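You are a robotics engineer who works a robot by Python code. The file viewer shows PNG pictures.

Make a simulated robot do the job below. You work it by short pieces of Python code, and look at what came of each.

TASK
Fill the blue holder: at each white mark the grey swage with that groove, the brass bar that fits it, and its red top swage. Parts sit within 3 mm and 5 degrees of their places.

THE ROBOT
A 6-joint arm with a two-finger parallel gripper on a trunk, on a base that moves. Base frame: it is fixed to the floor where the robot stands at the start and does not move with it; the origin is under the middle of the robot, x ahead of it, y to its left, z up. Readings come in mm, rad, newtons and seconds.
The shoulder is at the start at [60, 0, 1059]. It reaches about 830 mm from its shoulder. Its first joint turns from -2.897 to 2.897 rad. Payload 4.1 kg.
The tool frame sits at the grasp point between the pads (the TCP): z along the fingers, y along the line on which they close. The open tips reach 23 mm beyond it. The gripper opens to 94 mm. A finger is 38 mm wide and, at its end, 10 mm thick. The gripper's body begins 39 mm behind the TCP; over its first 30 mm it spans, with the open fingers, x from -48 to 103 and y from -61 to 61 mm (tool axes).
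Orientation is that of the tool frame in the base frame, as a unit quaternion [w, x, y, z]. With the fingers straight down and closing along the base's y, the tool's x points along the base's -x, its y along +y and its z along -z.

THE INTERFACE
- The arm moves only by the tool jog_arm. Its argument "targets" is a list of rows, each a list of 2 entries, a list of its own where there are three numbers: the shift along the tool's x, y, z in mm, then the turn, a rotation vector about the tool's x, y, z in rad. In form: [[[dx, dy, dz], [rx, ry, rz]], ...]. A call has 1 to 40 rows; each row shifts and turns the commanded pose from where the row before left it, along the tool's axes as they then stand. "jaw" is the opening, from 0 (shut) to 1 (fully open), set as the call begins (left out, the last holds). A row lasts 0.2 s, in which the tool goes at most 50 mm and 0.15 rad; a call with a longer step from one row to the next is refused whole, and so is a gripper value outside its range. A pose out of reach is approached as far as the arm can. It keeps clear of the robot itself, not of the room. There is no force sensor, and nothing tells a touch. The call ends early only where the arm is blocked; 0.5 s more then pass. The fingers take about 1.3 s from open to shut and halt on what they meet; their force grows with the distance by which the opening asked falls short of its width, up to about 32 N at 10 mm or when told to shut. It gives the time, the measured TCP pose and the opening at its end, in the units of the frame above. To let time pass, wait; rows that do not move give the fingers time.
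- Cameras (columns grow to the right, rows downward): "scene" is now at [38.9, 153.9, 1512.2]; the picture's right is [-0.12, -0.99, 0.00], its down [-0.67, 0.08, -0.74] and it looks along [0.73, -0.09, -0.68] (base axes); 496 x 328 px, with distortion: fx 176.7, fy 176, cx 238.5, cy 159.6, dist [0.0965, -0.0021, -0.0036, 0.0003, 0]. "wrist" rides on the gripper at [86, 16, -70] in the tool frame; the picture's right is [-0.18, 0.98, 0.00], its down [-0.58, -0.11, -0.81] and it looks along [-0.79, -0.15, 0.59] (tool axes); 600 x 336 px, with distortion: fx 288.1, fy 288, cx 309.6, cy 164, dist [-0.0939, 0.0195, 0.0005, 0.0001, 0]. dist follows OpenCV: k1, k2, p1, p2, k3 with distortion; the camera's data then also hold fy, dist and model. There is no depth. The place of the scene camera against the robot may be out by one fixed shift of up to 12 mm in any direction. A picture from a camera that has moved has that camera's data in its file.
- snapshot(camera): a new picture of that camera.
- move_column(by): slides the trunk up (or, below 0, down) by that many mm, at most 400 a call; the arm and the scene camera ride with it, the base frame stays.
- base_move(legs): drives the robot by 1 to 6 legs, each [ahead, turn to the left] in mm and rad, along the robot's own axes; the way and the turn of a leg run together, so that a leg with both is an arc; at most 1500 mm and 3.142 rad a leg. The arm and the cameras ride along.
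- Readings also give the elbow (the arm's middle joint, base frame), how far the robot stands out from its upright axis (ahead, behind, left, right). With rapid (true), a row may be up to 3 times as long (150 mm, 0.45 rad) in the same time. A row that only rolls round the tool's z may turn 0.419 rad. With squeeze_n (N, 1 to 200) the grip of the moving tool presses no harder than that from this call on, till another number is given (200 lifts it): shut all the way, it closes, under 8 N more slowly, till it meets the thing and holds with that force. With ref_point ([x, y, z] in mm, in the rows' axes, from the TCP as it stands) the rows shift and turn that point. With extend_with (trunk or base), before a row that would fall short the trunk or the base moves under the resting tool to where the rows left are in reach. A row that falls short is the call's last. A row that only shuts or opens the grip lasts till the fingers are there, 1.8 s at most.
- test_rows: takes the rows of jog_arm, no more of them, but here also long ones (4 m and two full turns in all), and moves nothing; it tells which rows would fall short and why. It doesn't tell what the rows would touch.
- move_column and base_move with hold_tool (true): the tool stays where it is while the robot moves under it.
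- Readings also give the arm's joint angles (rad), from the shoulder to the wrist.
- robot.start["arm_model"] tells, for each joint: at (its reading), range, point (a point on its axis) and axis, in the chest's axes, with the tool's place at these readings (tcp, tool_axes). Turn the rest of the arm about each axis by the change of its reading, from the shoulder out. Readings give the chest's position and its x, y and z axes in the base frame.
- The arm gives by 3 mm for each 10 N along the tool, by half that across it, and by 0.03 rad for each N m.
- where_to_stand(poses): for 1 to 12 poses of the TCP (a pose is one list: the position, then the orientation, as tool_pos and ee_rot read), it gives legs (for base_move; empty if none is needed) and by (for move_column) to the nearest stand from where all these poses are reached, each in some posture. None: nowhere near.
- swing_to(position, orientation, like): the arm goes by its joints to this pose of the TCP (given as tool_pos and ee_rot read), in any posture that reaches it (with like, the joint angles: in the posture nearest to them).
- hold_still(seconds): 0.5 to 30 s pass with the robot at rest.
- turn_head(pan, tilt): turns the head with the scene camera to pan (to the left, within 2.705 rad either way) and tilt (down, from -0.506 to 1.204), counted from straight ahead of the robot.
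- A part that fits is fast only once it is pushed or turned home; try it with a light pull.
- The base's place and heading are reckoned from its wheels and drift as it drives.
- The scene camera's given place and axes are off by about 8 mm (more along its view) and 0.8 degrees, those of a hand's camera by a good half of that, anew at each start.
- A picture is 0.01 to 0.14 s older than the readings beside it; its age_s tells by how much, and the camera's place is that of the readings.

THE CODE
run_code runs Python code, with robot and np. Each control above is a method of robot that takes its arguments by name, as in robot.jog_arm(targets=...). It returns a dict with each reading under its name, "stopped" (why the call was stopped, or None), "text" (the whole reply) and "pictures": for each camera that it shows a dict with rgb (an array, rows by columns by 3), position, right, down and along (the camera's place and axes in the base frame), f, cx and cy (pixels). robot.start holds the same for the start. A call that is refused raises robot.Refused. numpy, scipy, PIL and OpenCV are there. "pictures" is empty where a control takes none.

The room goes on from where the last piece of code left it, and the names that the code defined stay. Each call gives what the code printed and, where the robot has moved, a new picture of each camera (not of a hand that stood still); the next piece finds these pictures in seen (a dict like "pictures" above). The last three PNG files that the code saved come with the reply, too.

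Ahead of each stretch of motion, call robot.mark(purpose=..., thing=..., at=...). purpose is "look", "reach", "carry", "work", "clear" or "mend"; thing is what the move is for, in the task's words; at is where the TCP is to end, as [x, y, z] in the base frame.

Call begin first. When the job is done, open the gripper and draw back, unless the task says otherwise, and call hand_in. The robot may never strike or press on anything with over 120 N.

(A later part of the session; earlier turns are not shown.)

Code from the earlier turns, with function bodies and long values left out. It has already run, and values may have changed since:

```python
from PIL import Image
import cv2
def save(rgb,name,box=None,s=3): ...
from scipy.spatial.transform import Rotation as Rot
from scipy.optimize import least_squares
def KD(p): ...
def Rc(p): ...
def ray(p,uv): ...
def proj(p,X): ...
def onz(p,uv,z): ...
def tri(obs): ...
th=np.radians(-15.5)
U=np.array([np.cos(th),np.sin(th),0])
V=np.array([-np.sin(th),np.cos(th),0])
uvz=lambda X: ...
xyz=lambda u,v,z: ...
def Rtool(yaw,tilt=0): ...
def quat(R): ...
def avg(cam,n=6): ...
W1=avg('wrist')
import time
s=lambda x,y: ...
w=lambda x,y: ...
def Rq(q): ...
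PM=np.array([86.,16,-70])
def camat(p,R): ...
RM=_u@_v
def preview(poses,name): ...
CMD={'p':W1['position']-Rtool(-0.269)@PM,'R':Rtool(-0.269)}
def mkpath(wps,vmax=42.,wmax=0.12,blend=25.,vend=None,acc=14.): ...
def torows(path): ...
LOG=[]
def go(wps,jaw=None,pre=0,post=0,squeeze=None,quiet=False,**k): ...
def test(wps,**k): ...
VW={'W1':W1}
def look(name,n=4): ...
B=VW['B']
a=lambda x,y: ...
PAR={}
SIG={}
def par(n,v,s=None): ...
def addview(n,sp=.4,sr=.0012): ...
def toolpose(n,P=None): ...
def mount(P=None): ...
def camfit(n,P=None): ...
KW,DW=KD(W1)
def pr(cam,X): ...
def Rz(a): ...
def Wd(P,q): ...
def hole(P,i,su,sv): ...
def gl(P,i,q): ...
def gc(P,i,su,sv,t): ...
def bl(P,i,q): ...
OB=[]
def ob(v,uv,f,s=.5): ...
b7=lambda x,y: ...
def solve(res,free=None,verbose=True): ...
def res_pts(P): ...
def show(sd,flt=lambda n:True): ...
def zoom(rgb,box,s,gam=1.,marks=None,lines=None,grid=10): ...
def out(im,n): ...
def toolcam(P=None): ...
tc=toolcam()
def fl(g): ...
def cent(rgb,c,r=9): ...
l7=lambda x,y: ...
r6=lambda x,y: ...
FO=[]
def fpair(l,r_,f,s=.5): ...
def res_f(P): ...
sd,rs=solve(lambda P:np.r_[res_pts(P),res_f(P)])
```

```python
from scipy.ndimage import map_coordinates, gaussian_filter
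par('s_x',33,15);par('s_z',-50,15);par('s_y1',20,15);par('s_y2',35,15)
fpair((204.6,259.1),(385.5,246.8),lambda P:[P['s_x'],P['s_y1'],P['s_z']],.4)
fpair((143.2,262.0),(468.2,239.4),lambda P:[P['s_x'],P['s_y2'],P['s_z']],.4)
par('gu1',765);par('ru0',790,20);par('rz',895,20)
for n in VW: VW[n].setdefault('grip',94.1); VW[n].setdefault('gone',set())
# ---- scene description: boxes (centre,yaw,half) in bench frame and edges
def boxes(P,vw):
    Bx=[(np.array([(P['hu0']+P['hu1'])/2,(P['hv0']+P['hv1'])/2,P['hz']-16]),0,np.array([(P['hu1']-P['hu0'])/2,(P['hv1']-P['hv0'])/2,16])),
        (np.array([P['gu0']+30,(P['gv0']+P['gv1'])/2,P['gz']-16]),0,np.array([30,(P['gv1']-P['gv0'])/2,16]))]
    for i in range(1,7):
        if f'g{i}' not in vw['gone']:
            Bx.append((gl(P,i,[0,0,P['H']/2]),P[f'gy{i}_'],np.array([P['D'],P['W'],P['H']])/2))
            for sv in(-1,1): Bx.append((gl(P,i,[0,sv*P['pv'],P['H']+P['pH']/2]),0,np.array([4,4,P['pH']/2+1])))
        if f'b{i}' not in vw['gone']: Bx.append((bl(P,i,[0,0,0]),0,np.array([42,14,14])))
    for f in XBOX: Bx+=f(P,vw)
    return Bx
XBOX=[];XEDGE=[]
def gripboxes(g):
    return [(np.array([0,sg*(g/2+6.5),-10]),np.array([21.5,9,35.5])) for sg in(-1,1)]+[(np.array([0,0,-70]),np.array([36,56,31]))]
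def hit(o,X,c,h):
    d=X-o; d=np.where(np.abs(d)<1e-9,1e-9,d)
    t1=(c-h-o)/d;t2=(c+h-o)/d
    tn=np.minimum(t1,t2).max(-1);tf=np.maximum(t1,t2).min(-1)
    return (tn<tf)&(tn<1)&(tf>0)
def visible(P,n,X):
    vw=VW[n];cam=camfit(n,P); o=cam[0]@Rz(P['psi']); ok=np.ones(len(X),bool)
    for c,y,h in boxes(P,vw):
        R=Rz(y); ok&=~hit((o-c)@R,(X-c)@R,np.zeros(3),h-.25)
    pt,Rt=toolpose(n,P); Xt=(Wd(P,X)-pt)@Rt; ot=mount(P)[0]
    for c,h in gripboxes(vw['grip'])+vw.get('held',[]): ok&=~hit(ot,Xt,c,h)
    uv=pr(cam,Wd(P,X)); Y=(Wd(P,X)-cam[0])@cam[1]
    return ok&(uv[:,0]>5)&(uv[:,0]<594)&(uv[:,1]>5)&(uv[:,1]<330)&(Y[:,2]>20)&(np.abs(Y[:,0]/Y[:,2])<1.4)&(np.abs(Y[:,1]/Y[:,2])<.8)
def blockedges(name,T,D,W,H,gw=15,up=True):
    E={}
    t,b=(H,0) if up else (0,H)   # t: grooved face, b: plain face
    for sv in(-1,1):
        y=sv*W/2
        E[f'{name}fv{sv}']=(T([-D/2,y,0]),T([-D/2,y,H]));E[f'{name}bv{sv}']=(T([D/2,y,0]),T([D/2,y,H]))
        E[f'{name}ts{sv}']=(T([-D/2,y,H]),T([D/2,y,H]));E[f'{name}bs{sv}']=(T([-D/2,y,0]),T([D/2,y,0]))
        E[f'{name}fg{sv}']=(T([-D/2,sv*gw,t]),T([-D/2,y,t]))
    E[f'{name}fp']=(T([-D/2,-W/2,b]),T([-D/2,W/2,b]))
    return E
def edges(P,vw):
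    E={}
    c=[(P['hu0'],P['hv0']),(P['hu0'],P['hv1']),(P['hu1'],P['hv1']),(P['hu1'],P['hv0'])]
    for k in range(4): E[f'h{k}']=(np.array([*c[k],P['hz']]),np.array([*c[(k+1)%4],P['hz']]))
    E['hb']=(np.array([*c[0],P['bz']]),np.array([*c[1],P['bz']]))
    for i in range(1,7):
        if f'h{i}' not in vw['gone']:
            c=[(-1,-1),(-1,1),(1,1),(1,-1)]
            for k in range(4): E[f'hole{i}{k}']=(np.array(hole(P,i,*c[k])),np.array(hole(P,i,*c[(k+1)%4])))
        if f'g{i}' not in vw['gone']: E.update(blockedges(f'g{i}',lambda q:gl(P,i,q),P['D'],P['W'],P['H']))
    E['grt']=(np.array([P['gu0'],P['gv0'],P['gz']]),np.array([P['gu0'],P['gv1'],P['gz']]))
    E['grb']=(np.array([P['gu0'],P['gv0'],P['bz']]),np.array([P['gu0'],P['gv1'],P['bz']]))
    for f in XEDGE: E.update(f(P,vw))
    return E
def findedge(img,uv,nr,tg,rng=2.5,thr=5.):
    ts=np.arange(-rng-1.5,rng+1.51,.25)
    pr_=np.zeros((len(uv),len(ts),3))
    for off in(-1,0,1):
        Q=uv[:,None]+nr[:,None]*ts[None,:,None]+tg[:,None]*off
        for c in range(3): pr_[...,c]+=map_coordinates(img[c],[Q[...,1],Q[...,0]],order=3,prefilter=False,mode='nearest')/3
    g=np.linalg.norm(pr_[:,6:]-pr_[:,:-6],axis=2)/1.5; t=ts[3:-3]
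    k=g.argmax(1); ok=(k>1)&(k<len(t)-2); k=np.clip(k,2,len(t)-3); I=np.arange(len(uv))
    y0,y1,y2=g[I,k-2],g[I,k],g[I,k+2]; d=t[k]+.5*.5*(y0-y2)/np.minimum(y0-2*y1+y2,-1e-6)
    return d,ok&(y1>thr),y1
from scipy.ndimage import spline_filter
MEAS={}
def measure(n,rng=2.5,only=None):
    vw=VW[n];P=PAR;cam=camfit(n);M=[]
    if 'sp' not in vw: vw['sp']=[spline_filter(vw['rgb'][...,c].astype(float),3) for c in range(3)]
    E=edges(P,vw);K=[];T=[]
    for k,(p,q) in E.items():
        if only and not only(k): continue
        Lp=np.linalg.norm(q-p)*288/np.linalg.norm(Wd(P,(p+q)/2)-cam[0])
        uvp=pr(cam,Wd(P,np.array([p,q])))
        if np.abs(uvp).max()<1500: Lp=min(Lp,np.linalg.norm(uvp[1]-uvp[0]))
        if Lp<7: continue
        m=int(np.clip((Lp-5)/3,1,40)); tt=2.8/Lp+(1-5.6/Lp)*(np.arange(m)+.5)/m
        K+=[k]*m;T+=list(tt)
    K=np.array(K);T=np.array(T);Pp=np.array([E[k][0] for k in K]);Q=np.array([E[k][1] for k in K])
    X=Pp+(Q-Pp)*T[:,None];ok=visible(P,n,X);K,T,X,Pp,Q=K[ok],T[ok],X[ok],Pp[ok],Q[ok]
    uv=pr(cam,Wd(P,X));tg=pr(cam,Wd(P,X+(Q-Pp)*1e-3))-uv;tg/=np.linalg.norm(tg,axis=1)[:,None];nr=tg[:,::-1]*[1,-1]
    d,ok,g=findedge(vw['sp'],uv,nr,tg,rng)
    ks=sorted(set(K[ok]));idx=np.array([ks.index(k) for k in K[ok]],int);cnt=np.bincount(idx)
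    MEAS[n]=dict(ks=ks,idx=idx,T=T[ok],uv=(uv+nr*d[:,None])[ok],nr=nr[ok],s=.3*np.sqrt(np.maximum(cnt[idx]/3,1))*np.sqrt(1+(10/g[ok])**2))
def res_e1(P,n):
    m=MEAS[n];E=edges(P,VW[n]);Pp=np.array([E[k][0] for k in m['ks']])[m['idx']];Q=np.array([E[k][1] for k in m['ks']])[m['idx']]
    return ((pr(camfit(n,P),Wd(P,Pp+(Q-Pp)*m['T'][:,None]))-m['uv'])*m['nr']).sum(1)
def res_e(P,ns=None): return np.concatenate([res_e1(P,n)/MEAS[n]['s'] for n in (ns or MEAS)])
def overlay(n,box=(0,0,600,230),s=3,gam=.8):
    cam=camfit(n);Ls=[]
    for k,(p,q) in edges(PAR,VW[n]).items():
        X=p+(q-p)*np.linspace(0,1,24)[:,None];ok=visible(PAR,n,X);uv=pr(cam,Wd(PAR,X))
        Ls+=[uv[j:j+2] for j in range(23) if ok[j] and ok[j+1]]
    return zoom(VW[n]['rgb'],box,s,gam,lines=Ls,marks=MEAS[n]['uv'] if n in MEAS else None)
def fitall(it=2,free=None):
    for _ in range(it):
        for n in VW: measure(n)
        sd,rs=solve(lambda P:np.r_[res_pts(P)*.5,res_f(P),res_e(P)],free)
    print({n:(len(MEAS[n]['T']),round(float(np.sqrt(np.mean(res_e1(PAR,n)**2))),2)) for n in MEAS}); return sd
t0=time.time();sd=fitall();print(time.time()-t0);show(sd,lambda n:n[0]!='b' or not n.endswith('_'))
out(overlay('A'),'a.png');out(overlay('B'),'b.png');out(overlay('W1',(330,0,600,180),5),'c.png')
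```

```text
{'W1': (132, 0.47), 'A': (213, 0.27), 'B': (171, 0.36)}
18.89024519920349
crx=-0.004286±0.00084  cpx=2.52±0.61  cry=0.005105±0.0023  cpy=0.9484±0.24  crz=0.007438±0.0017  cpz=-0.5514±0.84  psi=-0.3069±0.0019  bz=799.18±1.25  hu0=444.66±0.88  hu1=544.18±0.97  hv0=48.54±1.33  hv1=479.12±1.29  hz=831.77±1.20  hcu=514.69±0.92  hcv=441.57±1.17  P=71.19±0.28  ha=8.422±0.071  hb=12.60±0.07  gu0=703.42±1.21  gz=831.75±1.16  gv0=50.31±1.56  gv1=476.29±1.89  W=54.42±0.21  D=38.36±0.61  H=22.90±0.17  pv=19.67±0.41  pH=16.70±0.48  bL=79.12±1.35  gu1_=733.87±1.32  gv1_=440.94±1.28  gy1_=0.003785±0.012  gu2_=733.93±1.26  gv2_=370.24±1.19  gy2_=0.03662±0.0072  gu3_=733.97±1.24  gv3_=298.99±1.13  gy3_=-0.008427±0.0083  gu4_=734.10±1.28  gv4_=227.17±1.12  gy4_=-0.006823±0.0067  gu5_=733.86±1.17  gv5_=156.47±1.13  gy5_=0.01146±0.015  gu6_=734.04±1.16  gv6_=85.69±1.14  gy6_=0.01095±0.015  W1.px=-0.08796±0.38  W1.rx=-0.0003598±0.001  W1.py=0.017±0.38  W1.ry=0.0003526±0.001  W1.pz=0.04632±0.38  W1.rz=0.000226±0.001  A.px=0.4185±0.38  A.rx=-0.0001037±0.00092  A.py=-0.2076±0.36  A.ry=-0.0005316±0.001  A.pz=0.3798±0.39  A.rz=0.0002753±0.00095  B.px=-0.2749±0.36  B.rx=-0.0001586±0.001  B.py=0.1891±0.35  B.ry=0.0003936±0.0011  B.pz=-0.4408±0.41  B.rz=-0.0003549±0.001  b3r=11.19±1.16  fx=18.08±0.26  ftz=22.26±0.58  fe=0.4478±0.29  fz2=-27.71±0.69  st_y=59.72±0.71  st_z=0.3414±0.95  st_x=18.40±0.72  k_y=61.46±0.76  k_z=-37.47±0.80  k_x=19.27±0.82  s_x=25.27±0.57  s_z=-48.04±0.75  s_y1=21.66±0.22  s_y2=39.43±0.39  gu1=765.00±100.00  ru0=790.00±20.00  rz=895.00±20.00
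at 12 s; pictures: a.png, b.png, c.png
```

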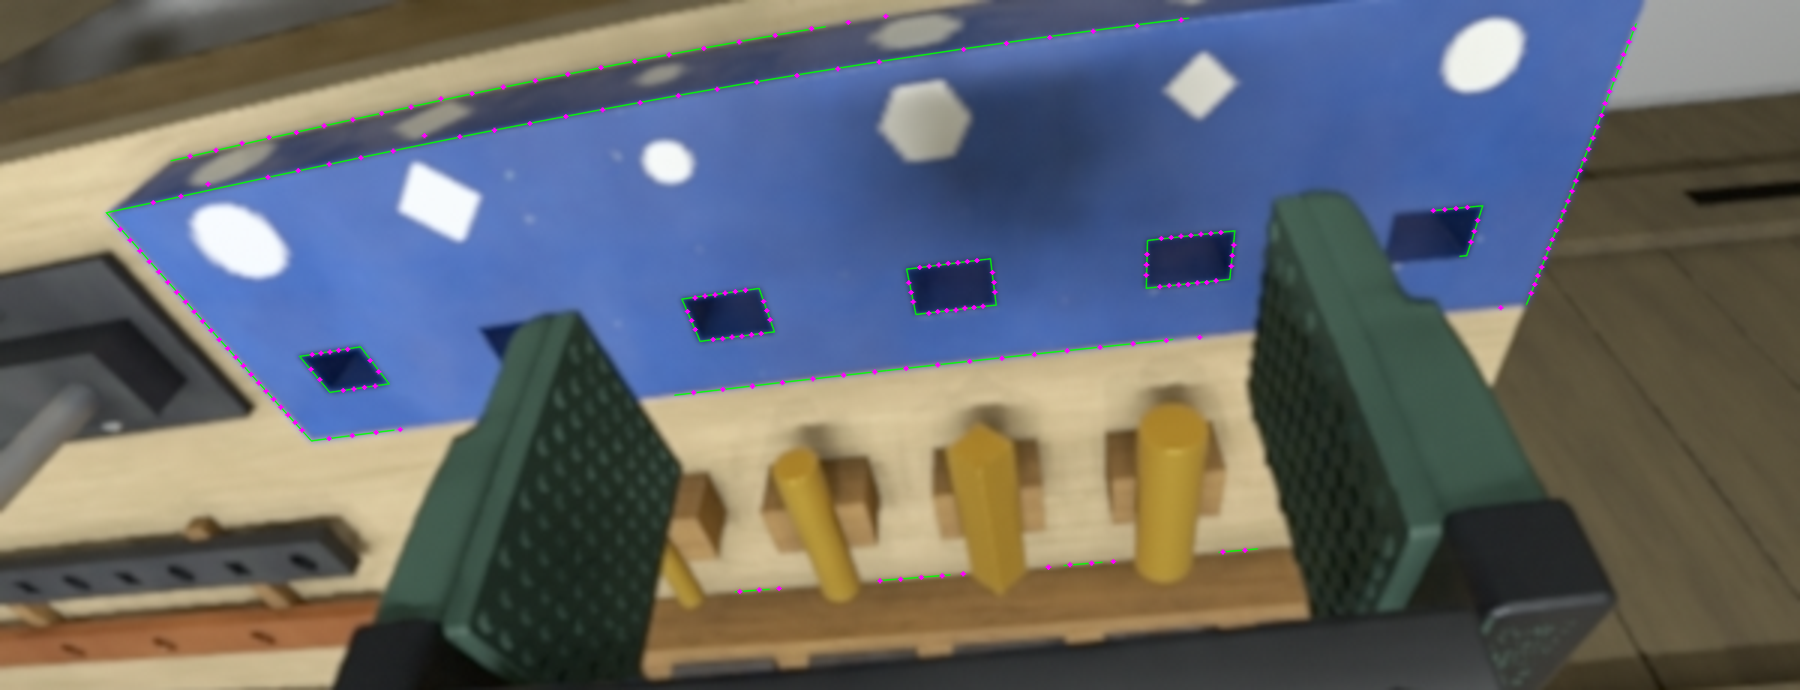

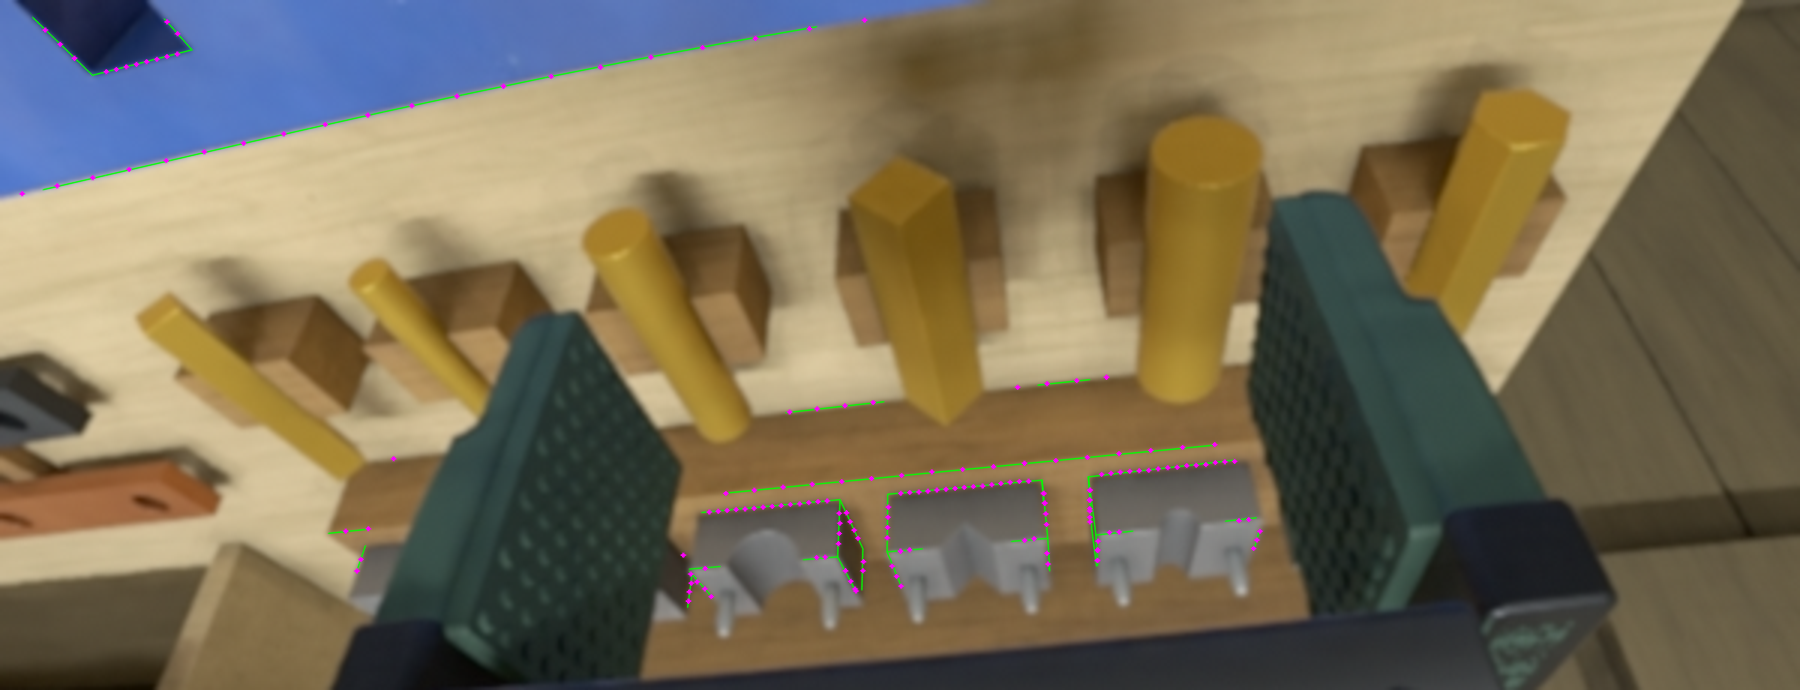

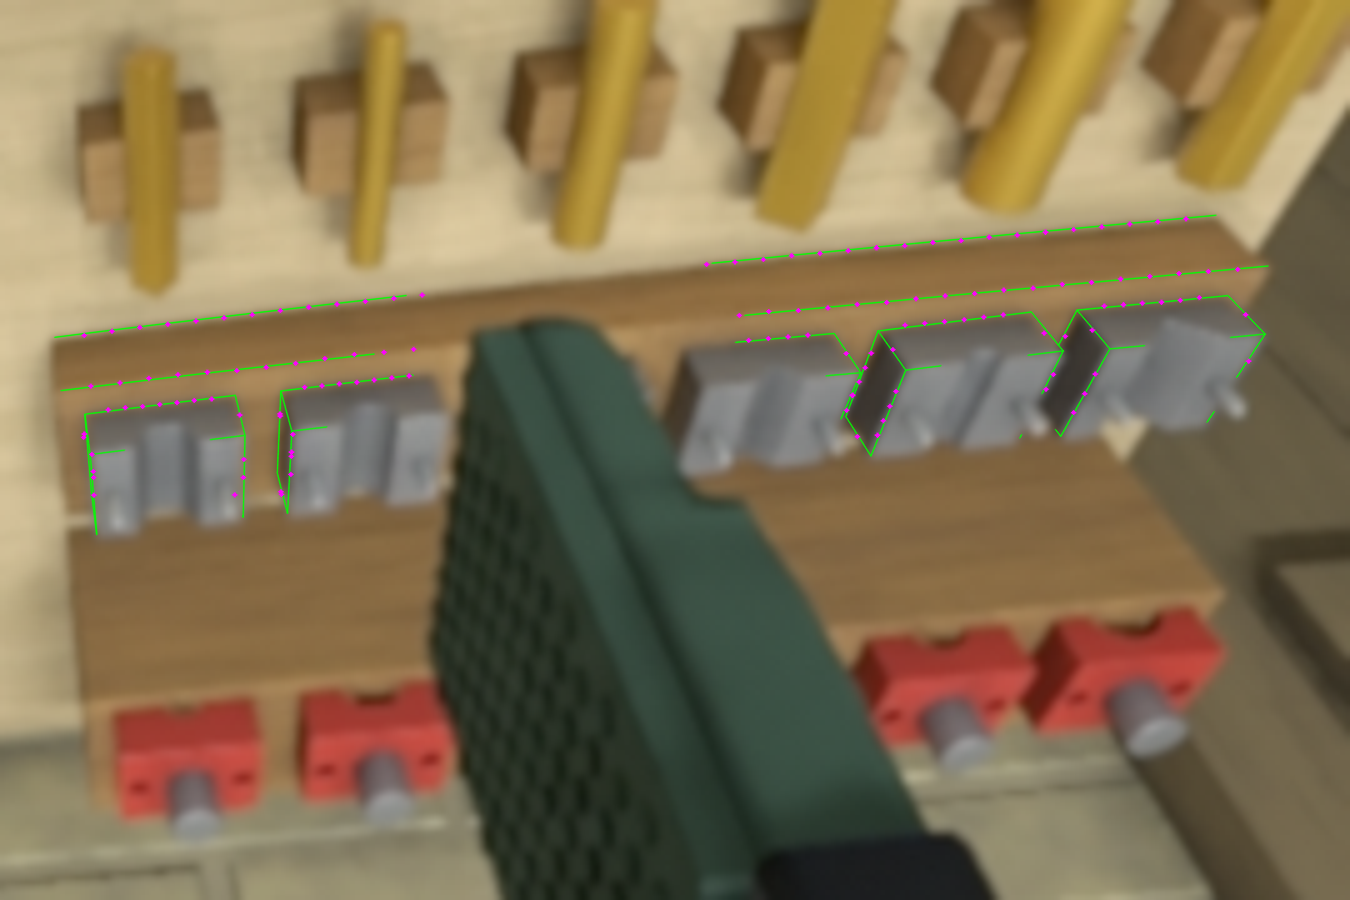

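```python
def setframe():
    global th,U,V
    th=PAR['psi'];U=np.array([np.cos(th),np.sin(th),0]);V=np.array([-np.sin(th),np.cos(th),0])
setframe()
GONE=set()
def look(name,n=4,grip=None,held=None):
    p=avg('wrist',n); p['cmd']=(CMD['p'].copy(),CMD['R'].copy()); VW[name]=p
    p['grip']=grip or LOG[-1][2]['grip_width'];p['gone']=set(GONE);p['held']=held or []
    addview(name)
    Rt=Rc(p)@RM.T; pt=p['position']-Rt@PM
    print(name,'cam-derived tcp',uvz(pt).round(2),'minus cmd',uvz(pt-CMD['p']).round(2),uvz(Rot.from_matrix(Rt@CMD['R'].T).as_rotvec()).round(4))
    return p
def mark(pu,thing,at): robot.mark(purpose=pu,thing=thing,at=[float(x) for x in at])
mark("reach","grey swage with the small V groove",xyz(734,299,860))
r=go([(xyz(700,299,925),Rtool(th,.02)),(xyz(734,299,897),Rtool(th))],jaw=61.5/94.1)
p=look('C'); measure('C'); out(overlay('C'),'a.png')
```

```text
7 rows t 13.7 cmd [734. 299. 897.] err [ 0.5 -1.6  0.3] [-0.     0.002  0.002] grip 60.8 stopped None trunk [204.2, 217.9, 1058.0]
C cam-derived tcp [734.75 298.23 895.85] minus cmd [ 0.75 -0.77 -1.15] [-0.003  0.004  0.004]
at 14 s; pictures: scene, wrist, a.png
```

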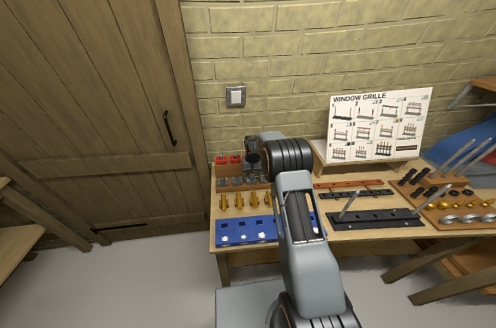

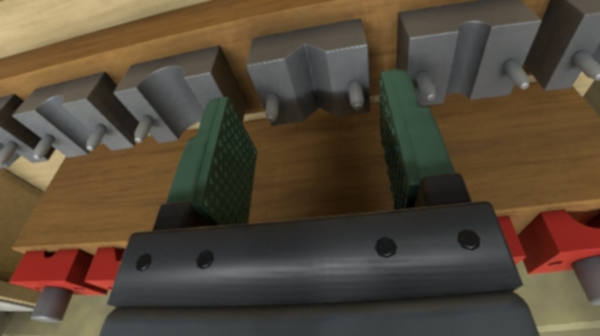

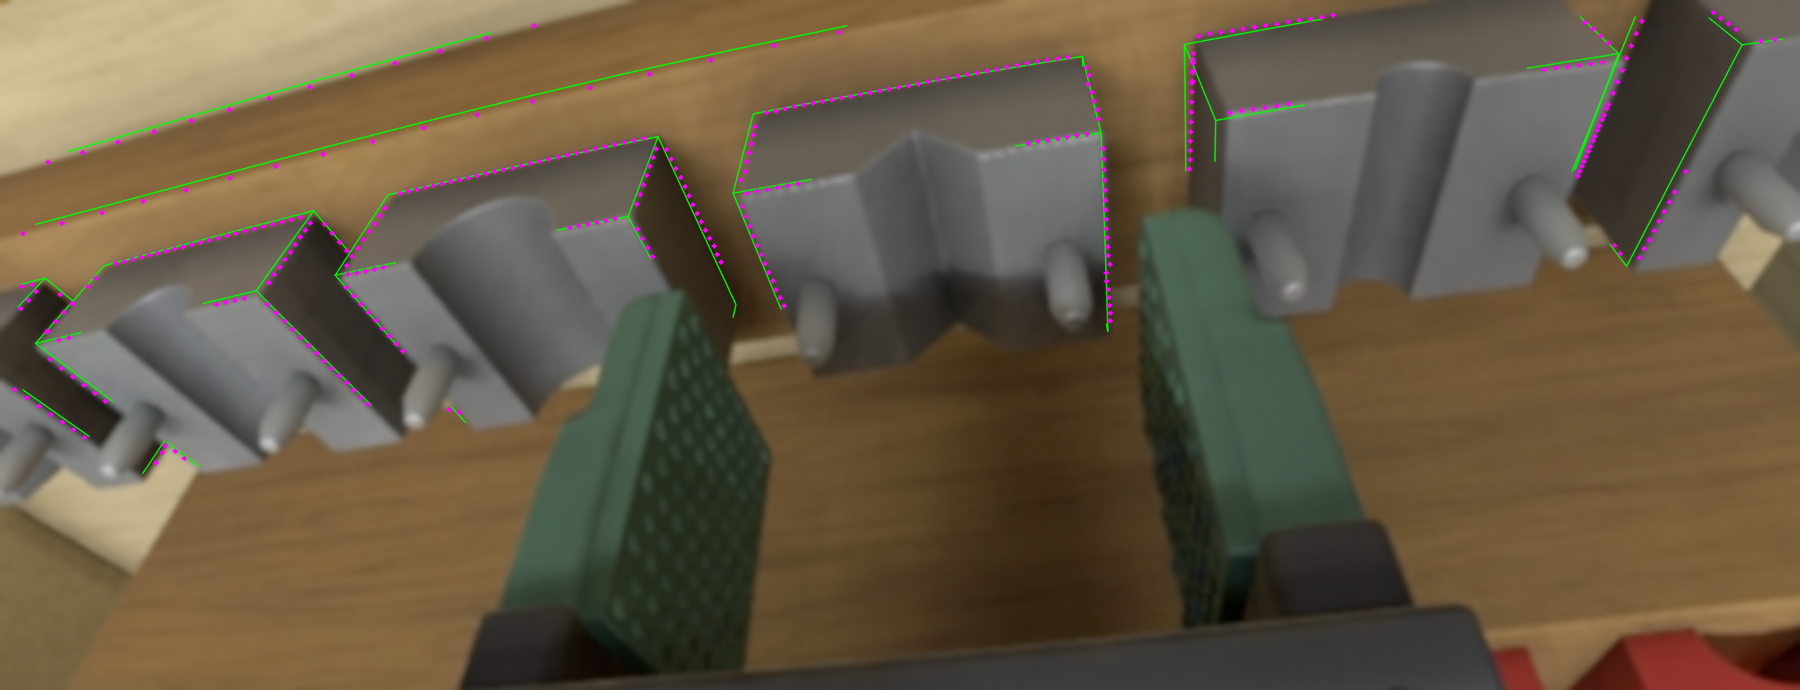

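```python
for i,L in {3:[(814,357),(1073,315)],2:[(1293,290),(1576,256)],4:[(413,419),None],5:[(108,471),(269,444)]}.items():
    for q,sv in zip(L,(-1,1)):
        if q: ob('C',a(*q),lambda P,i=i,sv=sv:gl(P,i,[0,sv*P['pv'],P['H']+P['pH']]),.5)
sd=fitall();show(sd,lambda n:(n[0]!='b' or not n.endswith('_')) and n[:2] not in('s_','k_','st'))
def intool(n,q):
    pt,Rt=toolpose(n); return Rt.T@(Wd(PAR,q)-pt)
print('G3 top centre in tool',intool('C',gl(PAR,3,[0,0,PAR['H']])))
tc=mount()
def fl(g):
    Ls=[]
    for sg in (-1,1):
        y=sg*(g/2+PAR['fe']);x=PAR['fx'];z=PAR['ftz']
        Ls.append(pr(tc,np.array([[x,y,-27.7],[x,y,z],[-x,y,z],[-x,y,-25]])))
    return Ls
out(zoom(VW['C']['rgb'],(150,10,480,230),5,.7,lines=fl(60.8)),'a.png');out(overlay('C'),'b.png')
```

```text
{'W1': (132, 0.49), 'A': (212, 0.27), 'B': (174, 0.48), 'C': (400, 0.33)}
crx=-0.005336±0.00071  cpx=2.463±0.59  cry=0.00597±0.0014  cpy=0.7524±0.2  crz=0.006309±0.0013  cpz=-0.6379±0.81  psi=-0.3057±0.0015  bz=798.87±0.95  hu0=445.04±0.75  hu1=544.62±0.80  hv0=47.88±1.17  hv1=478.85±1.08  hz=831.62±1.02  hcu=515.10±0.77  hcv=441.22±0.98  P=71.26±0.21  ha=8.42±0.067  hb=12.62±0.07  gu0=704.13±0.80  gz=831.89±0.91  gv0=50.06±1.46  gv1=476.83±1.75  W=54.05±0.10  D=39.11±0.13  H=23.09±0.08  pv=19.78±0.18  pH=16.06±0.22  bL=78.95±1.32  gu1_=734.51±0.86  gv1_=440.99±1.10  gy1_=0.0008595±0.0043  gu2_=734.33±0.83  gv2_=369.81±1.05  gy2_=0.002033±0.0022  gu3_=734.27±0.82  gv3_=298.60±1.02  gy3_=0.0001525±0.0024  gu4_=734.33±0.81  gv4_=227.31±1.01  gy4_=-0.001662±0.0022  gu5_=734.36±0.80  gv5_=156.18±1.01  gy5_=-0.001472±0.0022  gu6_=734.47±0.80  gv6_=85.40±1.03  gy6_=0.004437±0.0065  W1.px=0.05902±0.37  W1.rx=-0.0005717±0.00094  W1.py=0.0009981±0.37  W1.ry=-0.0002521±0.00096  W1.pz=0.1276±0.38  W1.rz=0.0004067±0.00086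  A.px=0.3967±0.36  A.rx=-0.0009099±0.00093  A.py=-0.1912±0.35  A.ry=-0.0005946±0.001  A.pz=0.5011±0.4  A.rz=0.0006205±0.00089  B.px=-0.2373±0.29  B.rx=6.808e-05±0.00092  B.py=0.3969±0.3  B.ry=0.0004343±0.001  B.pz=-0.2185±0.3  B.rz=-7.083e-05±0.0009  b3r=11.22±1.16  fx=18.07±0.26  ftz=22.27±0.58  fe=0.4314±0.29  fz2=-27.73±0.68  gu1=765.00±100.00  ru0=790.00±20.00  rz=895.00±20.00  C.px=-0.1712±0.35  C.rx=0.001647±0.0009  C.py=-0.1718±0.33  C.ry=0.0004548±0.0011  C.pz=-0.3716±0.35  C.rz=-0.0008266±0.00088
G3 top centre in tool [ 0.542  1.512 40.495]
at 14 s; pictures: a.png, b.png
```

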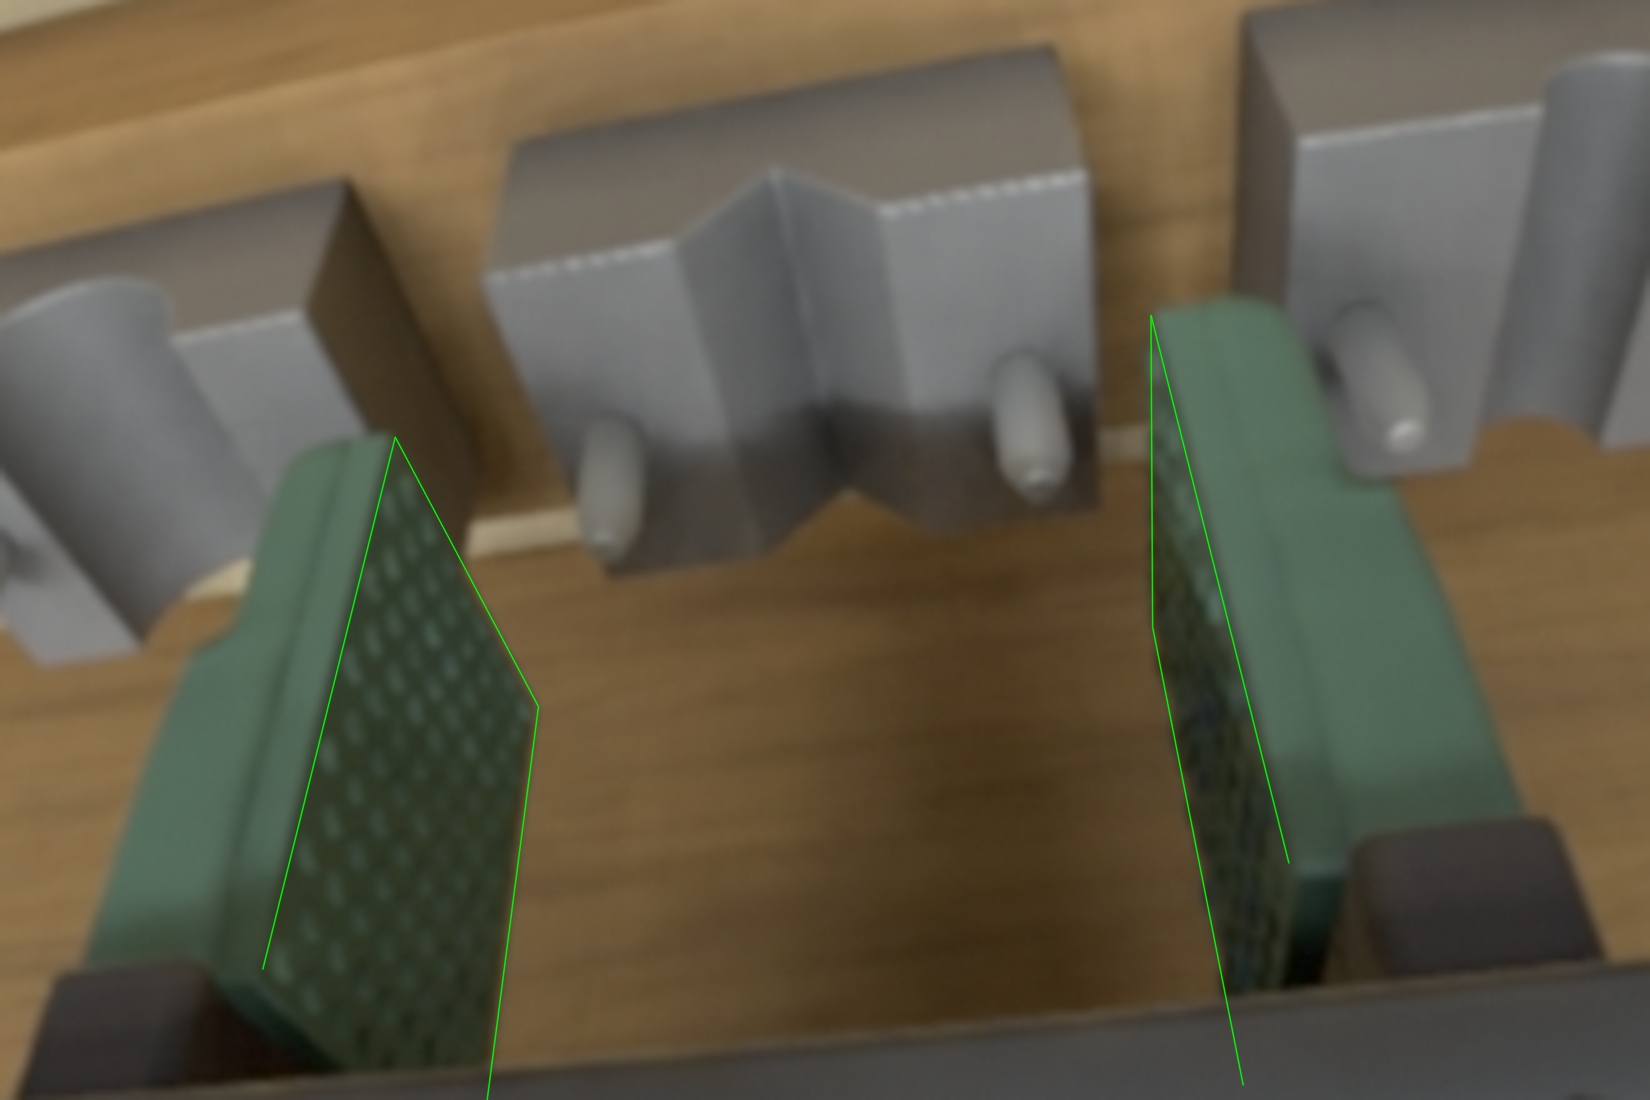

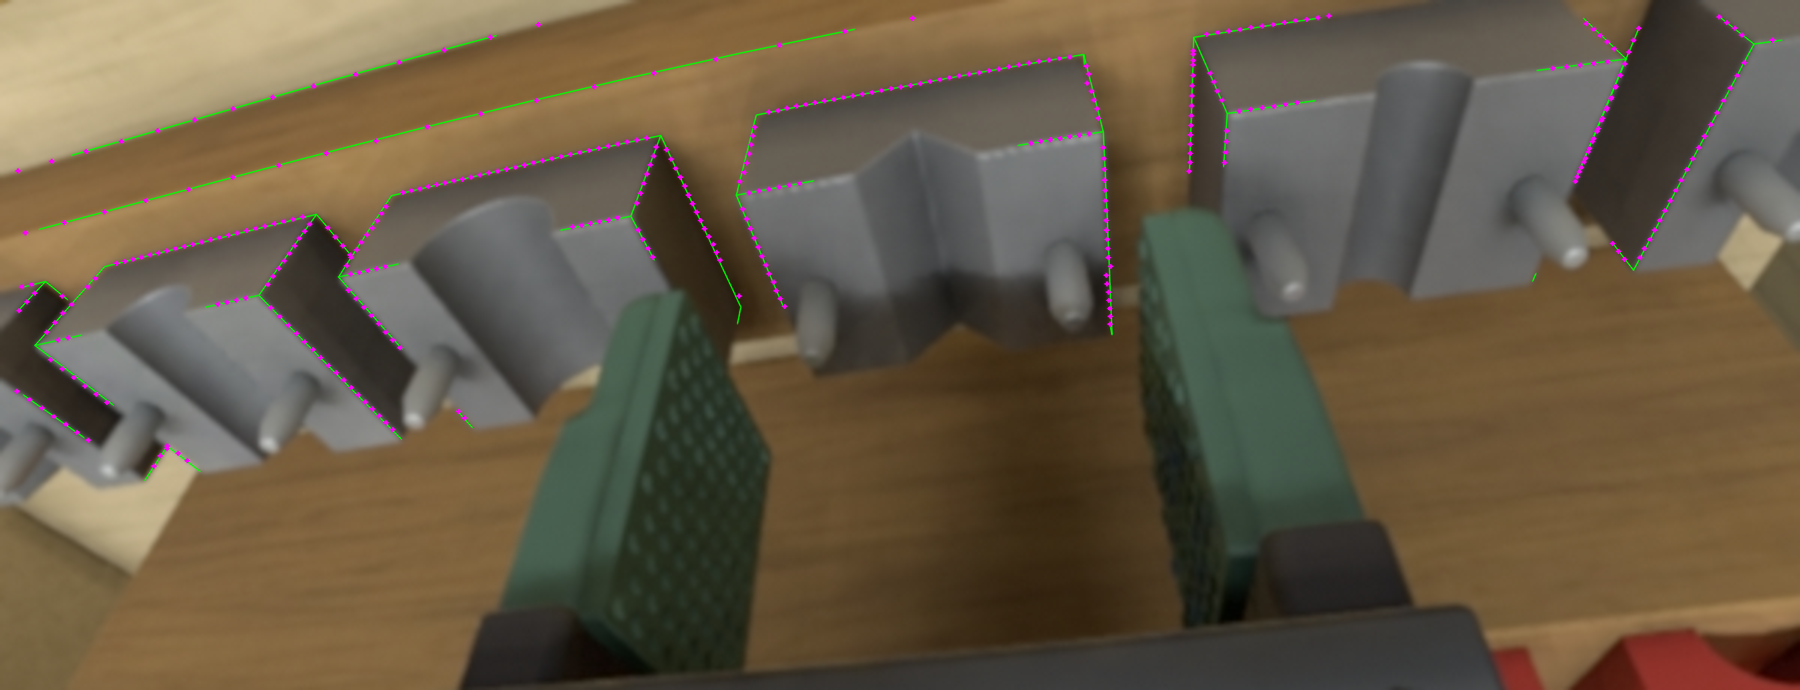

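```python
setframe()
def bias(n):
    pt,Rt=toolpose(n);p,R=VW[n]['cmd'];return pt-p,Rt@R.T
def tgt(p,R,b): return (p-b[0],b[1].T@R)
def quick(n,free=lambda k:False,it=2,rng=2.5,only=None):
    for _ in range(it):
        measure(n,rng,only);sd,rs=solve(lambda P:res_e(P,[n]),lambda k:k.startswith(n+'.') or free(k))
    print(n,len(rs),'rms px',np.sqrt(np.mean(res_e1(PAR,n)**2)).round(2),'adj',np.array([PAR[f'{n}.p{k}'] for k in 'xyz']).round(2),np.array([PAR[f'{n}.r{k}'] for k in 'xyz']).round(4));return sd
def yawtilt(n):
    return uvz(Rot.from_matrix(toolpose(n)[1]@Rtool(th).T).as_rotvec()).round(4)
b=bias('C');print(uvz(b[0]),uvz(Rot.from_matrix(b[1]).as_rotvec()))
c=Wd(PAR,gl(PAR,3,[0,0,0]))
r=go([(*tgt(c+[0,0,52],Rtool(th),b),16),(*tgt(c+[0,0,28.5],Rtool(th),b),14)])
look('D');quick('D');print(intool('D',gl(PAR,3,[0,0,PAR['H']])),yawtilt('D'));out(overlay('D'),'a.png')
```

```text
[ 0.635 -0.983 -1.526] [-0.001  0.004  0.003]
3 rows t 14.7 cmd [733.6 299.6 861.9] err [ 0.5 -0.8 -0. ] [-0.002  0.006  0.003] grip 60.8 stopped None trunk [204.2, 218.1, 1058.0]
D cam-derived tcp [734.89 301.7  859.87] minus cmd [ 1.25  2.12 -2.04] [-0.002  0.004  0.005]
D 191 rms px 0.65 adj [-1.78  0.53  0.4 ] [-0.002 -0.001 -0.004]
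[-1.224 -3.054  5.303] [-0.003 -0.002 -0.001]
at 15 s; pictures: scene, wrist, a.png
```

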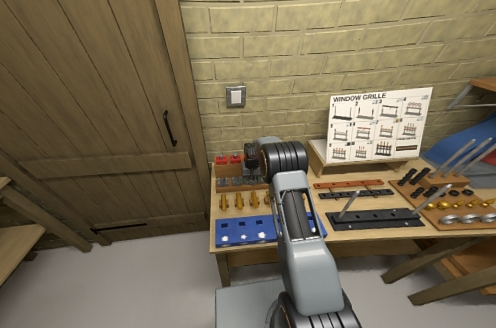

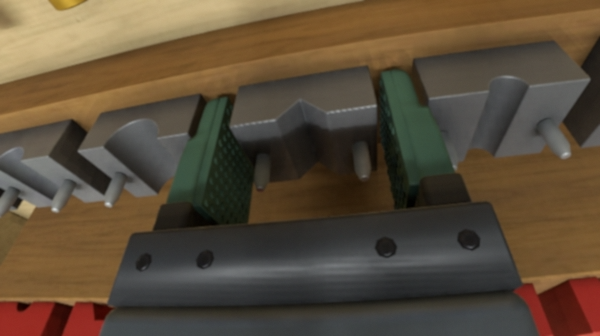

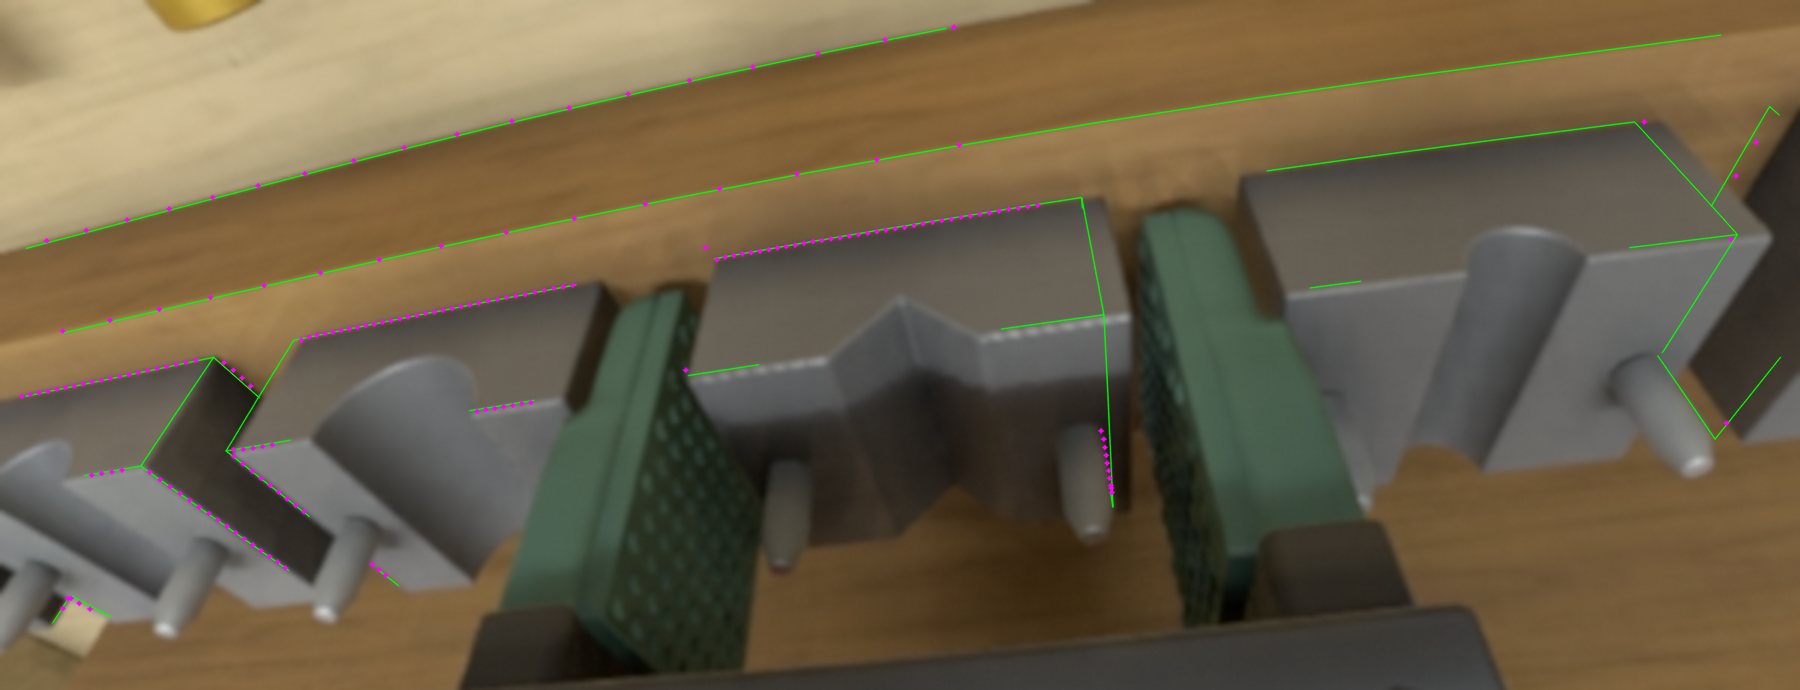

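```python
def setprior(n,sp=.8,sr=.002,init=True):
    vw=VW[n];Rt=Rc(vw)@RM.T;pt=vw['position']-Rt@PM
    if 'cmd' in vw:
        p,R=vw['cmd']; m=.5*(p+np.array([0,0,-.8]))+.25*pt+.25*np.array(vw.get('tp',pt))
    else: m=pt
    for j,k in enumerate('xyz'):
        SIG[f'{n}.p{k}']=(float((m-pt)[j]),sp);SIG[f'{n}.r{k}']=(0.,sr)
        if init: PAR[f'{n}.p{k}']=float((m-pt)[j]);PAR[f'{n}.r{k}']=0.
for n,l in zip('ABCD',LOG): VW[n]['tp']=l[2]['tool_pos']
VW['W1']['tp']=[456.2,-116,1190.6]
for n in VW: setprior(n,init=(n=='D'))
def look(name,n=4,grip=None,held=None):
    p=avg('wrist',n); p['cmd']=(CMD['p'].copy(),CMD['R'].copy()); VW[name]=p;p['tp']=LOG[-1][2]['tool_pos'];p['q']=LOG[-1][2]['joint angles']
    p['grip']=grip or LOG[-1][2]['grip_width'];p['gone']=set(GONE);p['held']=held or []
    addview(name);setprior(name);return p
def quick(n,free=lambda k:False,rngs=(5,3,2,2),only=None):
    for rng in rngs:
        measure(n,rng,only);sd,rs=solve(lambda P:res_e(P,[n]),lambda k:k.startswith(n+'.') or free(k))
    b=bias(n)
    print(n,len(rs),'rms px',np.sqrt(np.mean(res_e1(PAR,n)**2)).round(2),'tcp',uvz(toolpose(n)[0]).round(2),'bias',uvz(b[0]).round(2),uvz(Rot.from_matrix(b[1]).as_rotvec()).round(4));return sd
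quick('D');sd=fitall(2);show(sd,lambda n:(n[0]!='b' or not n.endswith('_')) and n[:2] not in('s_','k_','st') and '.' not in n)
for n in 'ABCD':
    b=bias(n);print(n,uvz(b[0]).round(2),uvz(Rot.from_matrix(b[1]).as_rotvec()).round(4),'tp err',uvz(VW[n]['tp']-toolpose(n)[0]).round(2),'cam err',-uvz(np.array([PAR[f'{n}.p{k}'] for k in 'xyz'])).round(2))
print(intool('D',gl(PAR,3,[0,0,PAR['H']])),yawtilt('D'));out(overlay('D'),'a.png')
```

```text
D 361 rms px 0.38 tcp [733.91 298.76 858.85] bias [ 0.27 -0.83 -3.06] [-0.003  0.006  0.004]
{'W1': (133, 0.48), 'A': (212, 0.27), 'B': (173, 0.52), 'C': (401, 0.28), 'D': (363, 0.43)}
crx=-0.005475±0.00084  cpx=2.165±0.59  cry=0.007528±0.0015  cpy=0.6955±0.23  crz=0.006157±0.0017  cpz=-0.5111±0.82  psi=-0.3054±0.0018  bz=799.30±1.07  hu0=445.40±0.87  hu1=544.80±0.90  hv0=48.11±1.52  hv1=478.87±1.40  hz=832.23±1.11  hcu=515.36±0.87  hcv=441.25±1.31  P=71.21±0.27  ha=8.403±0.071  hb=12.60±0.07  gu0=703.99±0.92  gz=832.26±1.02  gv0=50.56±1.67  gv1=476.98±1.92  W=54.00±0.13  D=39.15±0.15  H=23.15±0.07  pv=19.78±0.18  pH=16.01±0.22  bL=78.71±1.33  gu1_=734.42±0.97  gv1_=441.10±1.34  gy1_=0.0007332±0.0037  gu2_=734.27±0.96  gv2_=369.98±1.28  gy2_=0.0008361±0.0017  gu3_=734.18±0.95  gv3_=298.79±1.25  gy3_=0.001307±0.0018  gu4_=734.24±0.95  gv4_=227.55±1.23  gy4_=-6.386e-05±0.0017  gu5_=734.25±0.94  gv5_=156.50±1.24  gy5_=-0.001917±0.0019  gu6_=734.24±0.95  gv6_=85.73±1.27  gy6_=0.0006114±0.0079  b3r=11.22±1.16  fx=18.01±0.26  ftz=22.36±0.58  fe=0.3486±0.28  fz2=-27.59±0.68  gu1=765.00±100.00  ru0=790.00±20.00  rz=895.00±20.00
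A [ 1.17 -0.49  0.54] [-0.001  0.004  0.002] tp err [0.38 0.39 0.26] cam err [-0.79 -0.22 -1.36]
B [-0.69  0.76 -0.73] [-0.004  0.006  0.003] tp err [ 0.25 -0.86  0.33] cam err [ 0.31 -0.52 -0.45]
C [ 0.37 -0.6  -0.92] [-0.001  0.004  0.003] tp err [ 0.11 -1.04  1.22] cam err [ 0.38 -0.17 -0.23]
D [-0.06 -0.42 -2.45] [-0.003  0.005  0.004] tp err [ 0.54 -0.39  2.43] cam err [1.31 2.54 0.41]
[-0.524 -0.174  4.056] [-0.002  0.001  0.001]
at 15 s; pictures: a.png
```

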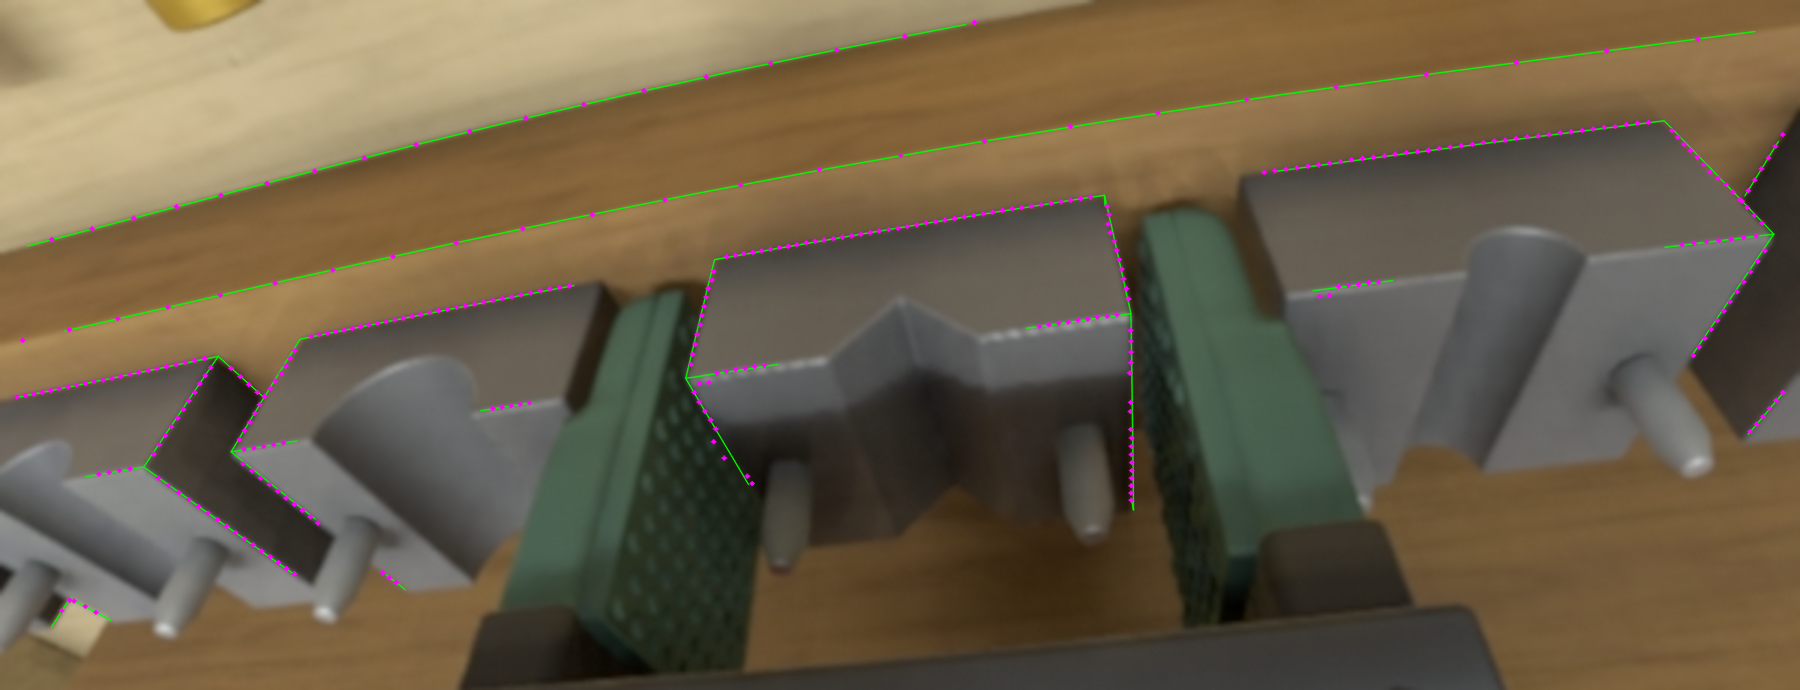

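```python
setframe()
r=go([],jaw=0,pre=1); print(r['grip_width'])
look('E')
holeW=lambda i:Wd(PAR,hole(PAR,i,0,0))
b0=(xyz(0,-.3,-1.0),Rot.from_rotvec(xyz(-.002,.005,.003)).as_matrix())
if 49<r['grip_width']<56:
    mark("carry","grey swage with the small V groove",holeW(2)+[0,0,27.2])
    p0=CMD['p'].copy();R0=CMD['R'].copy()
    h=holeW(2)
    r=go([(p0+[0,0,34],R0,22),(p0+[0,0,72],R0),tgt(h+[0,0,27.2+66],Rtool(th),b0),(*tgt(h+[0,0,27.2+42],Rtool(th),b0),20)],blend=30)
    GONE.add('g3');look('F');measure('F');out(overlay('F'),'a.png')
    quick('E');print(intool('E',gl(PAR,3,[0,0,PAR['H']])));out(overlay('E'),'b.png')
```

```text
1 rows t 15.8 cmd [733.7 299.4 861.9] err [ 0.5 -0.7  0.1] [0.001 0.005 0.003] grip 53.8 stopped None trunk [204.3, 218.1, 1058.0]
53.8
11 rows t 18.4 cmd [515.4 370.3 902.4] err [ 0.8  0.5 -1.9] [-0.     0.005  0.003] grip 53.8 stopped None trunk [204.5, 218.1, 1058.0]
E 327 rms px 0.32 tcp [733.63 299.07 859.59] bias [-0.09 -0.31 -2.33] [-0.002  0.005  0.005]
[-0.55  -0.282  4.177]
at 18 s; pictures: scene, wrist, a.png, b.png
```

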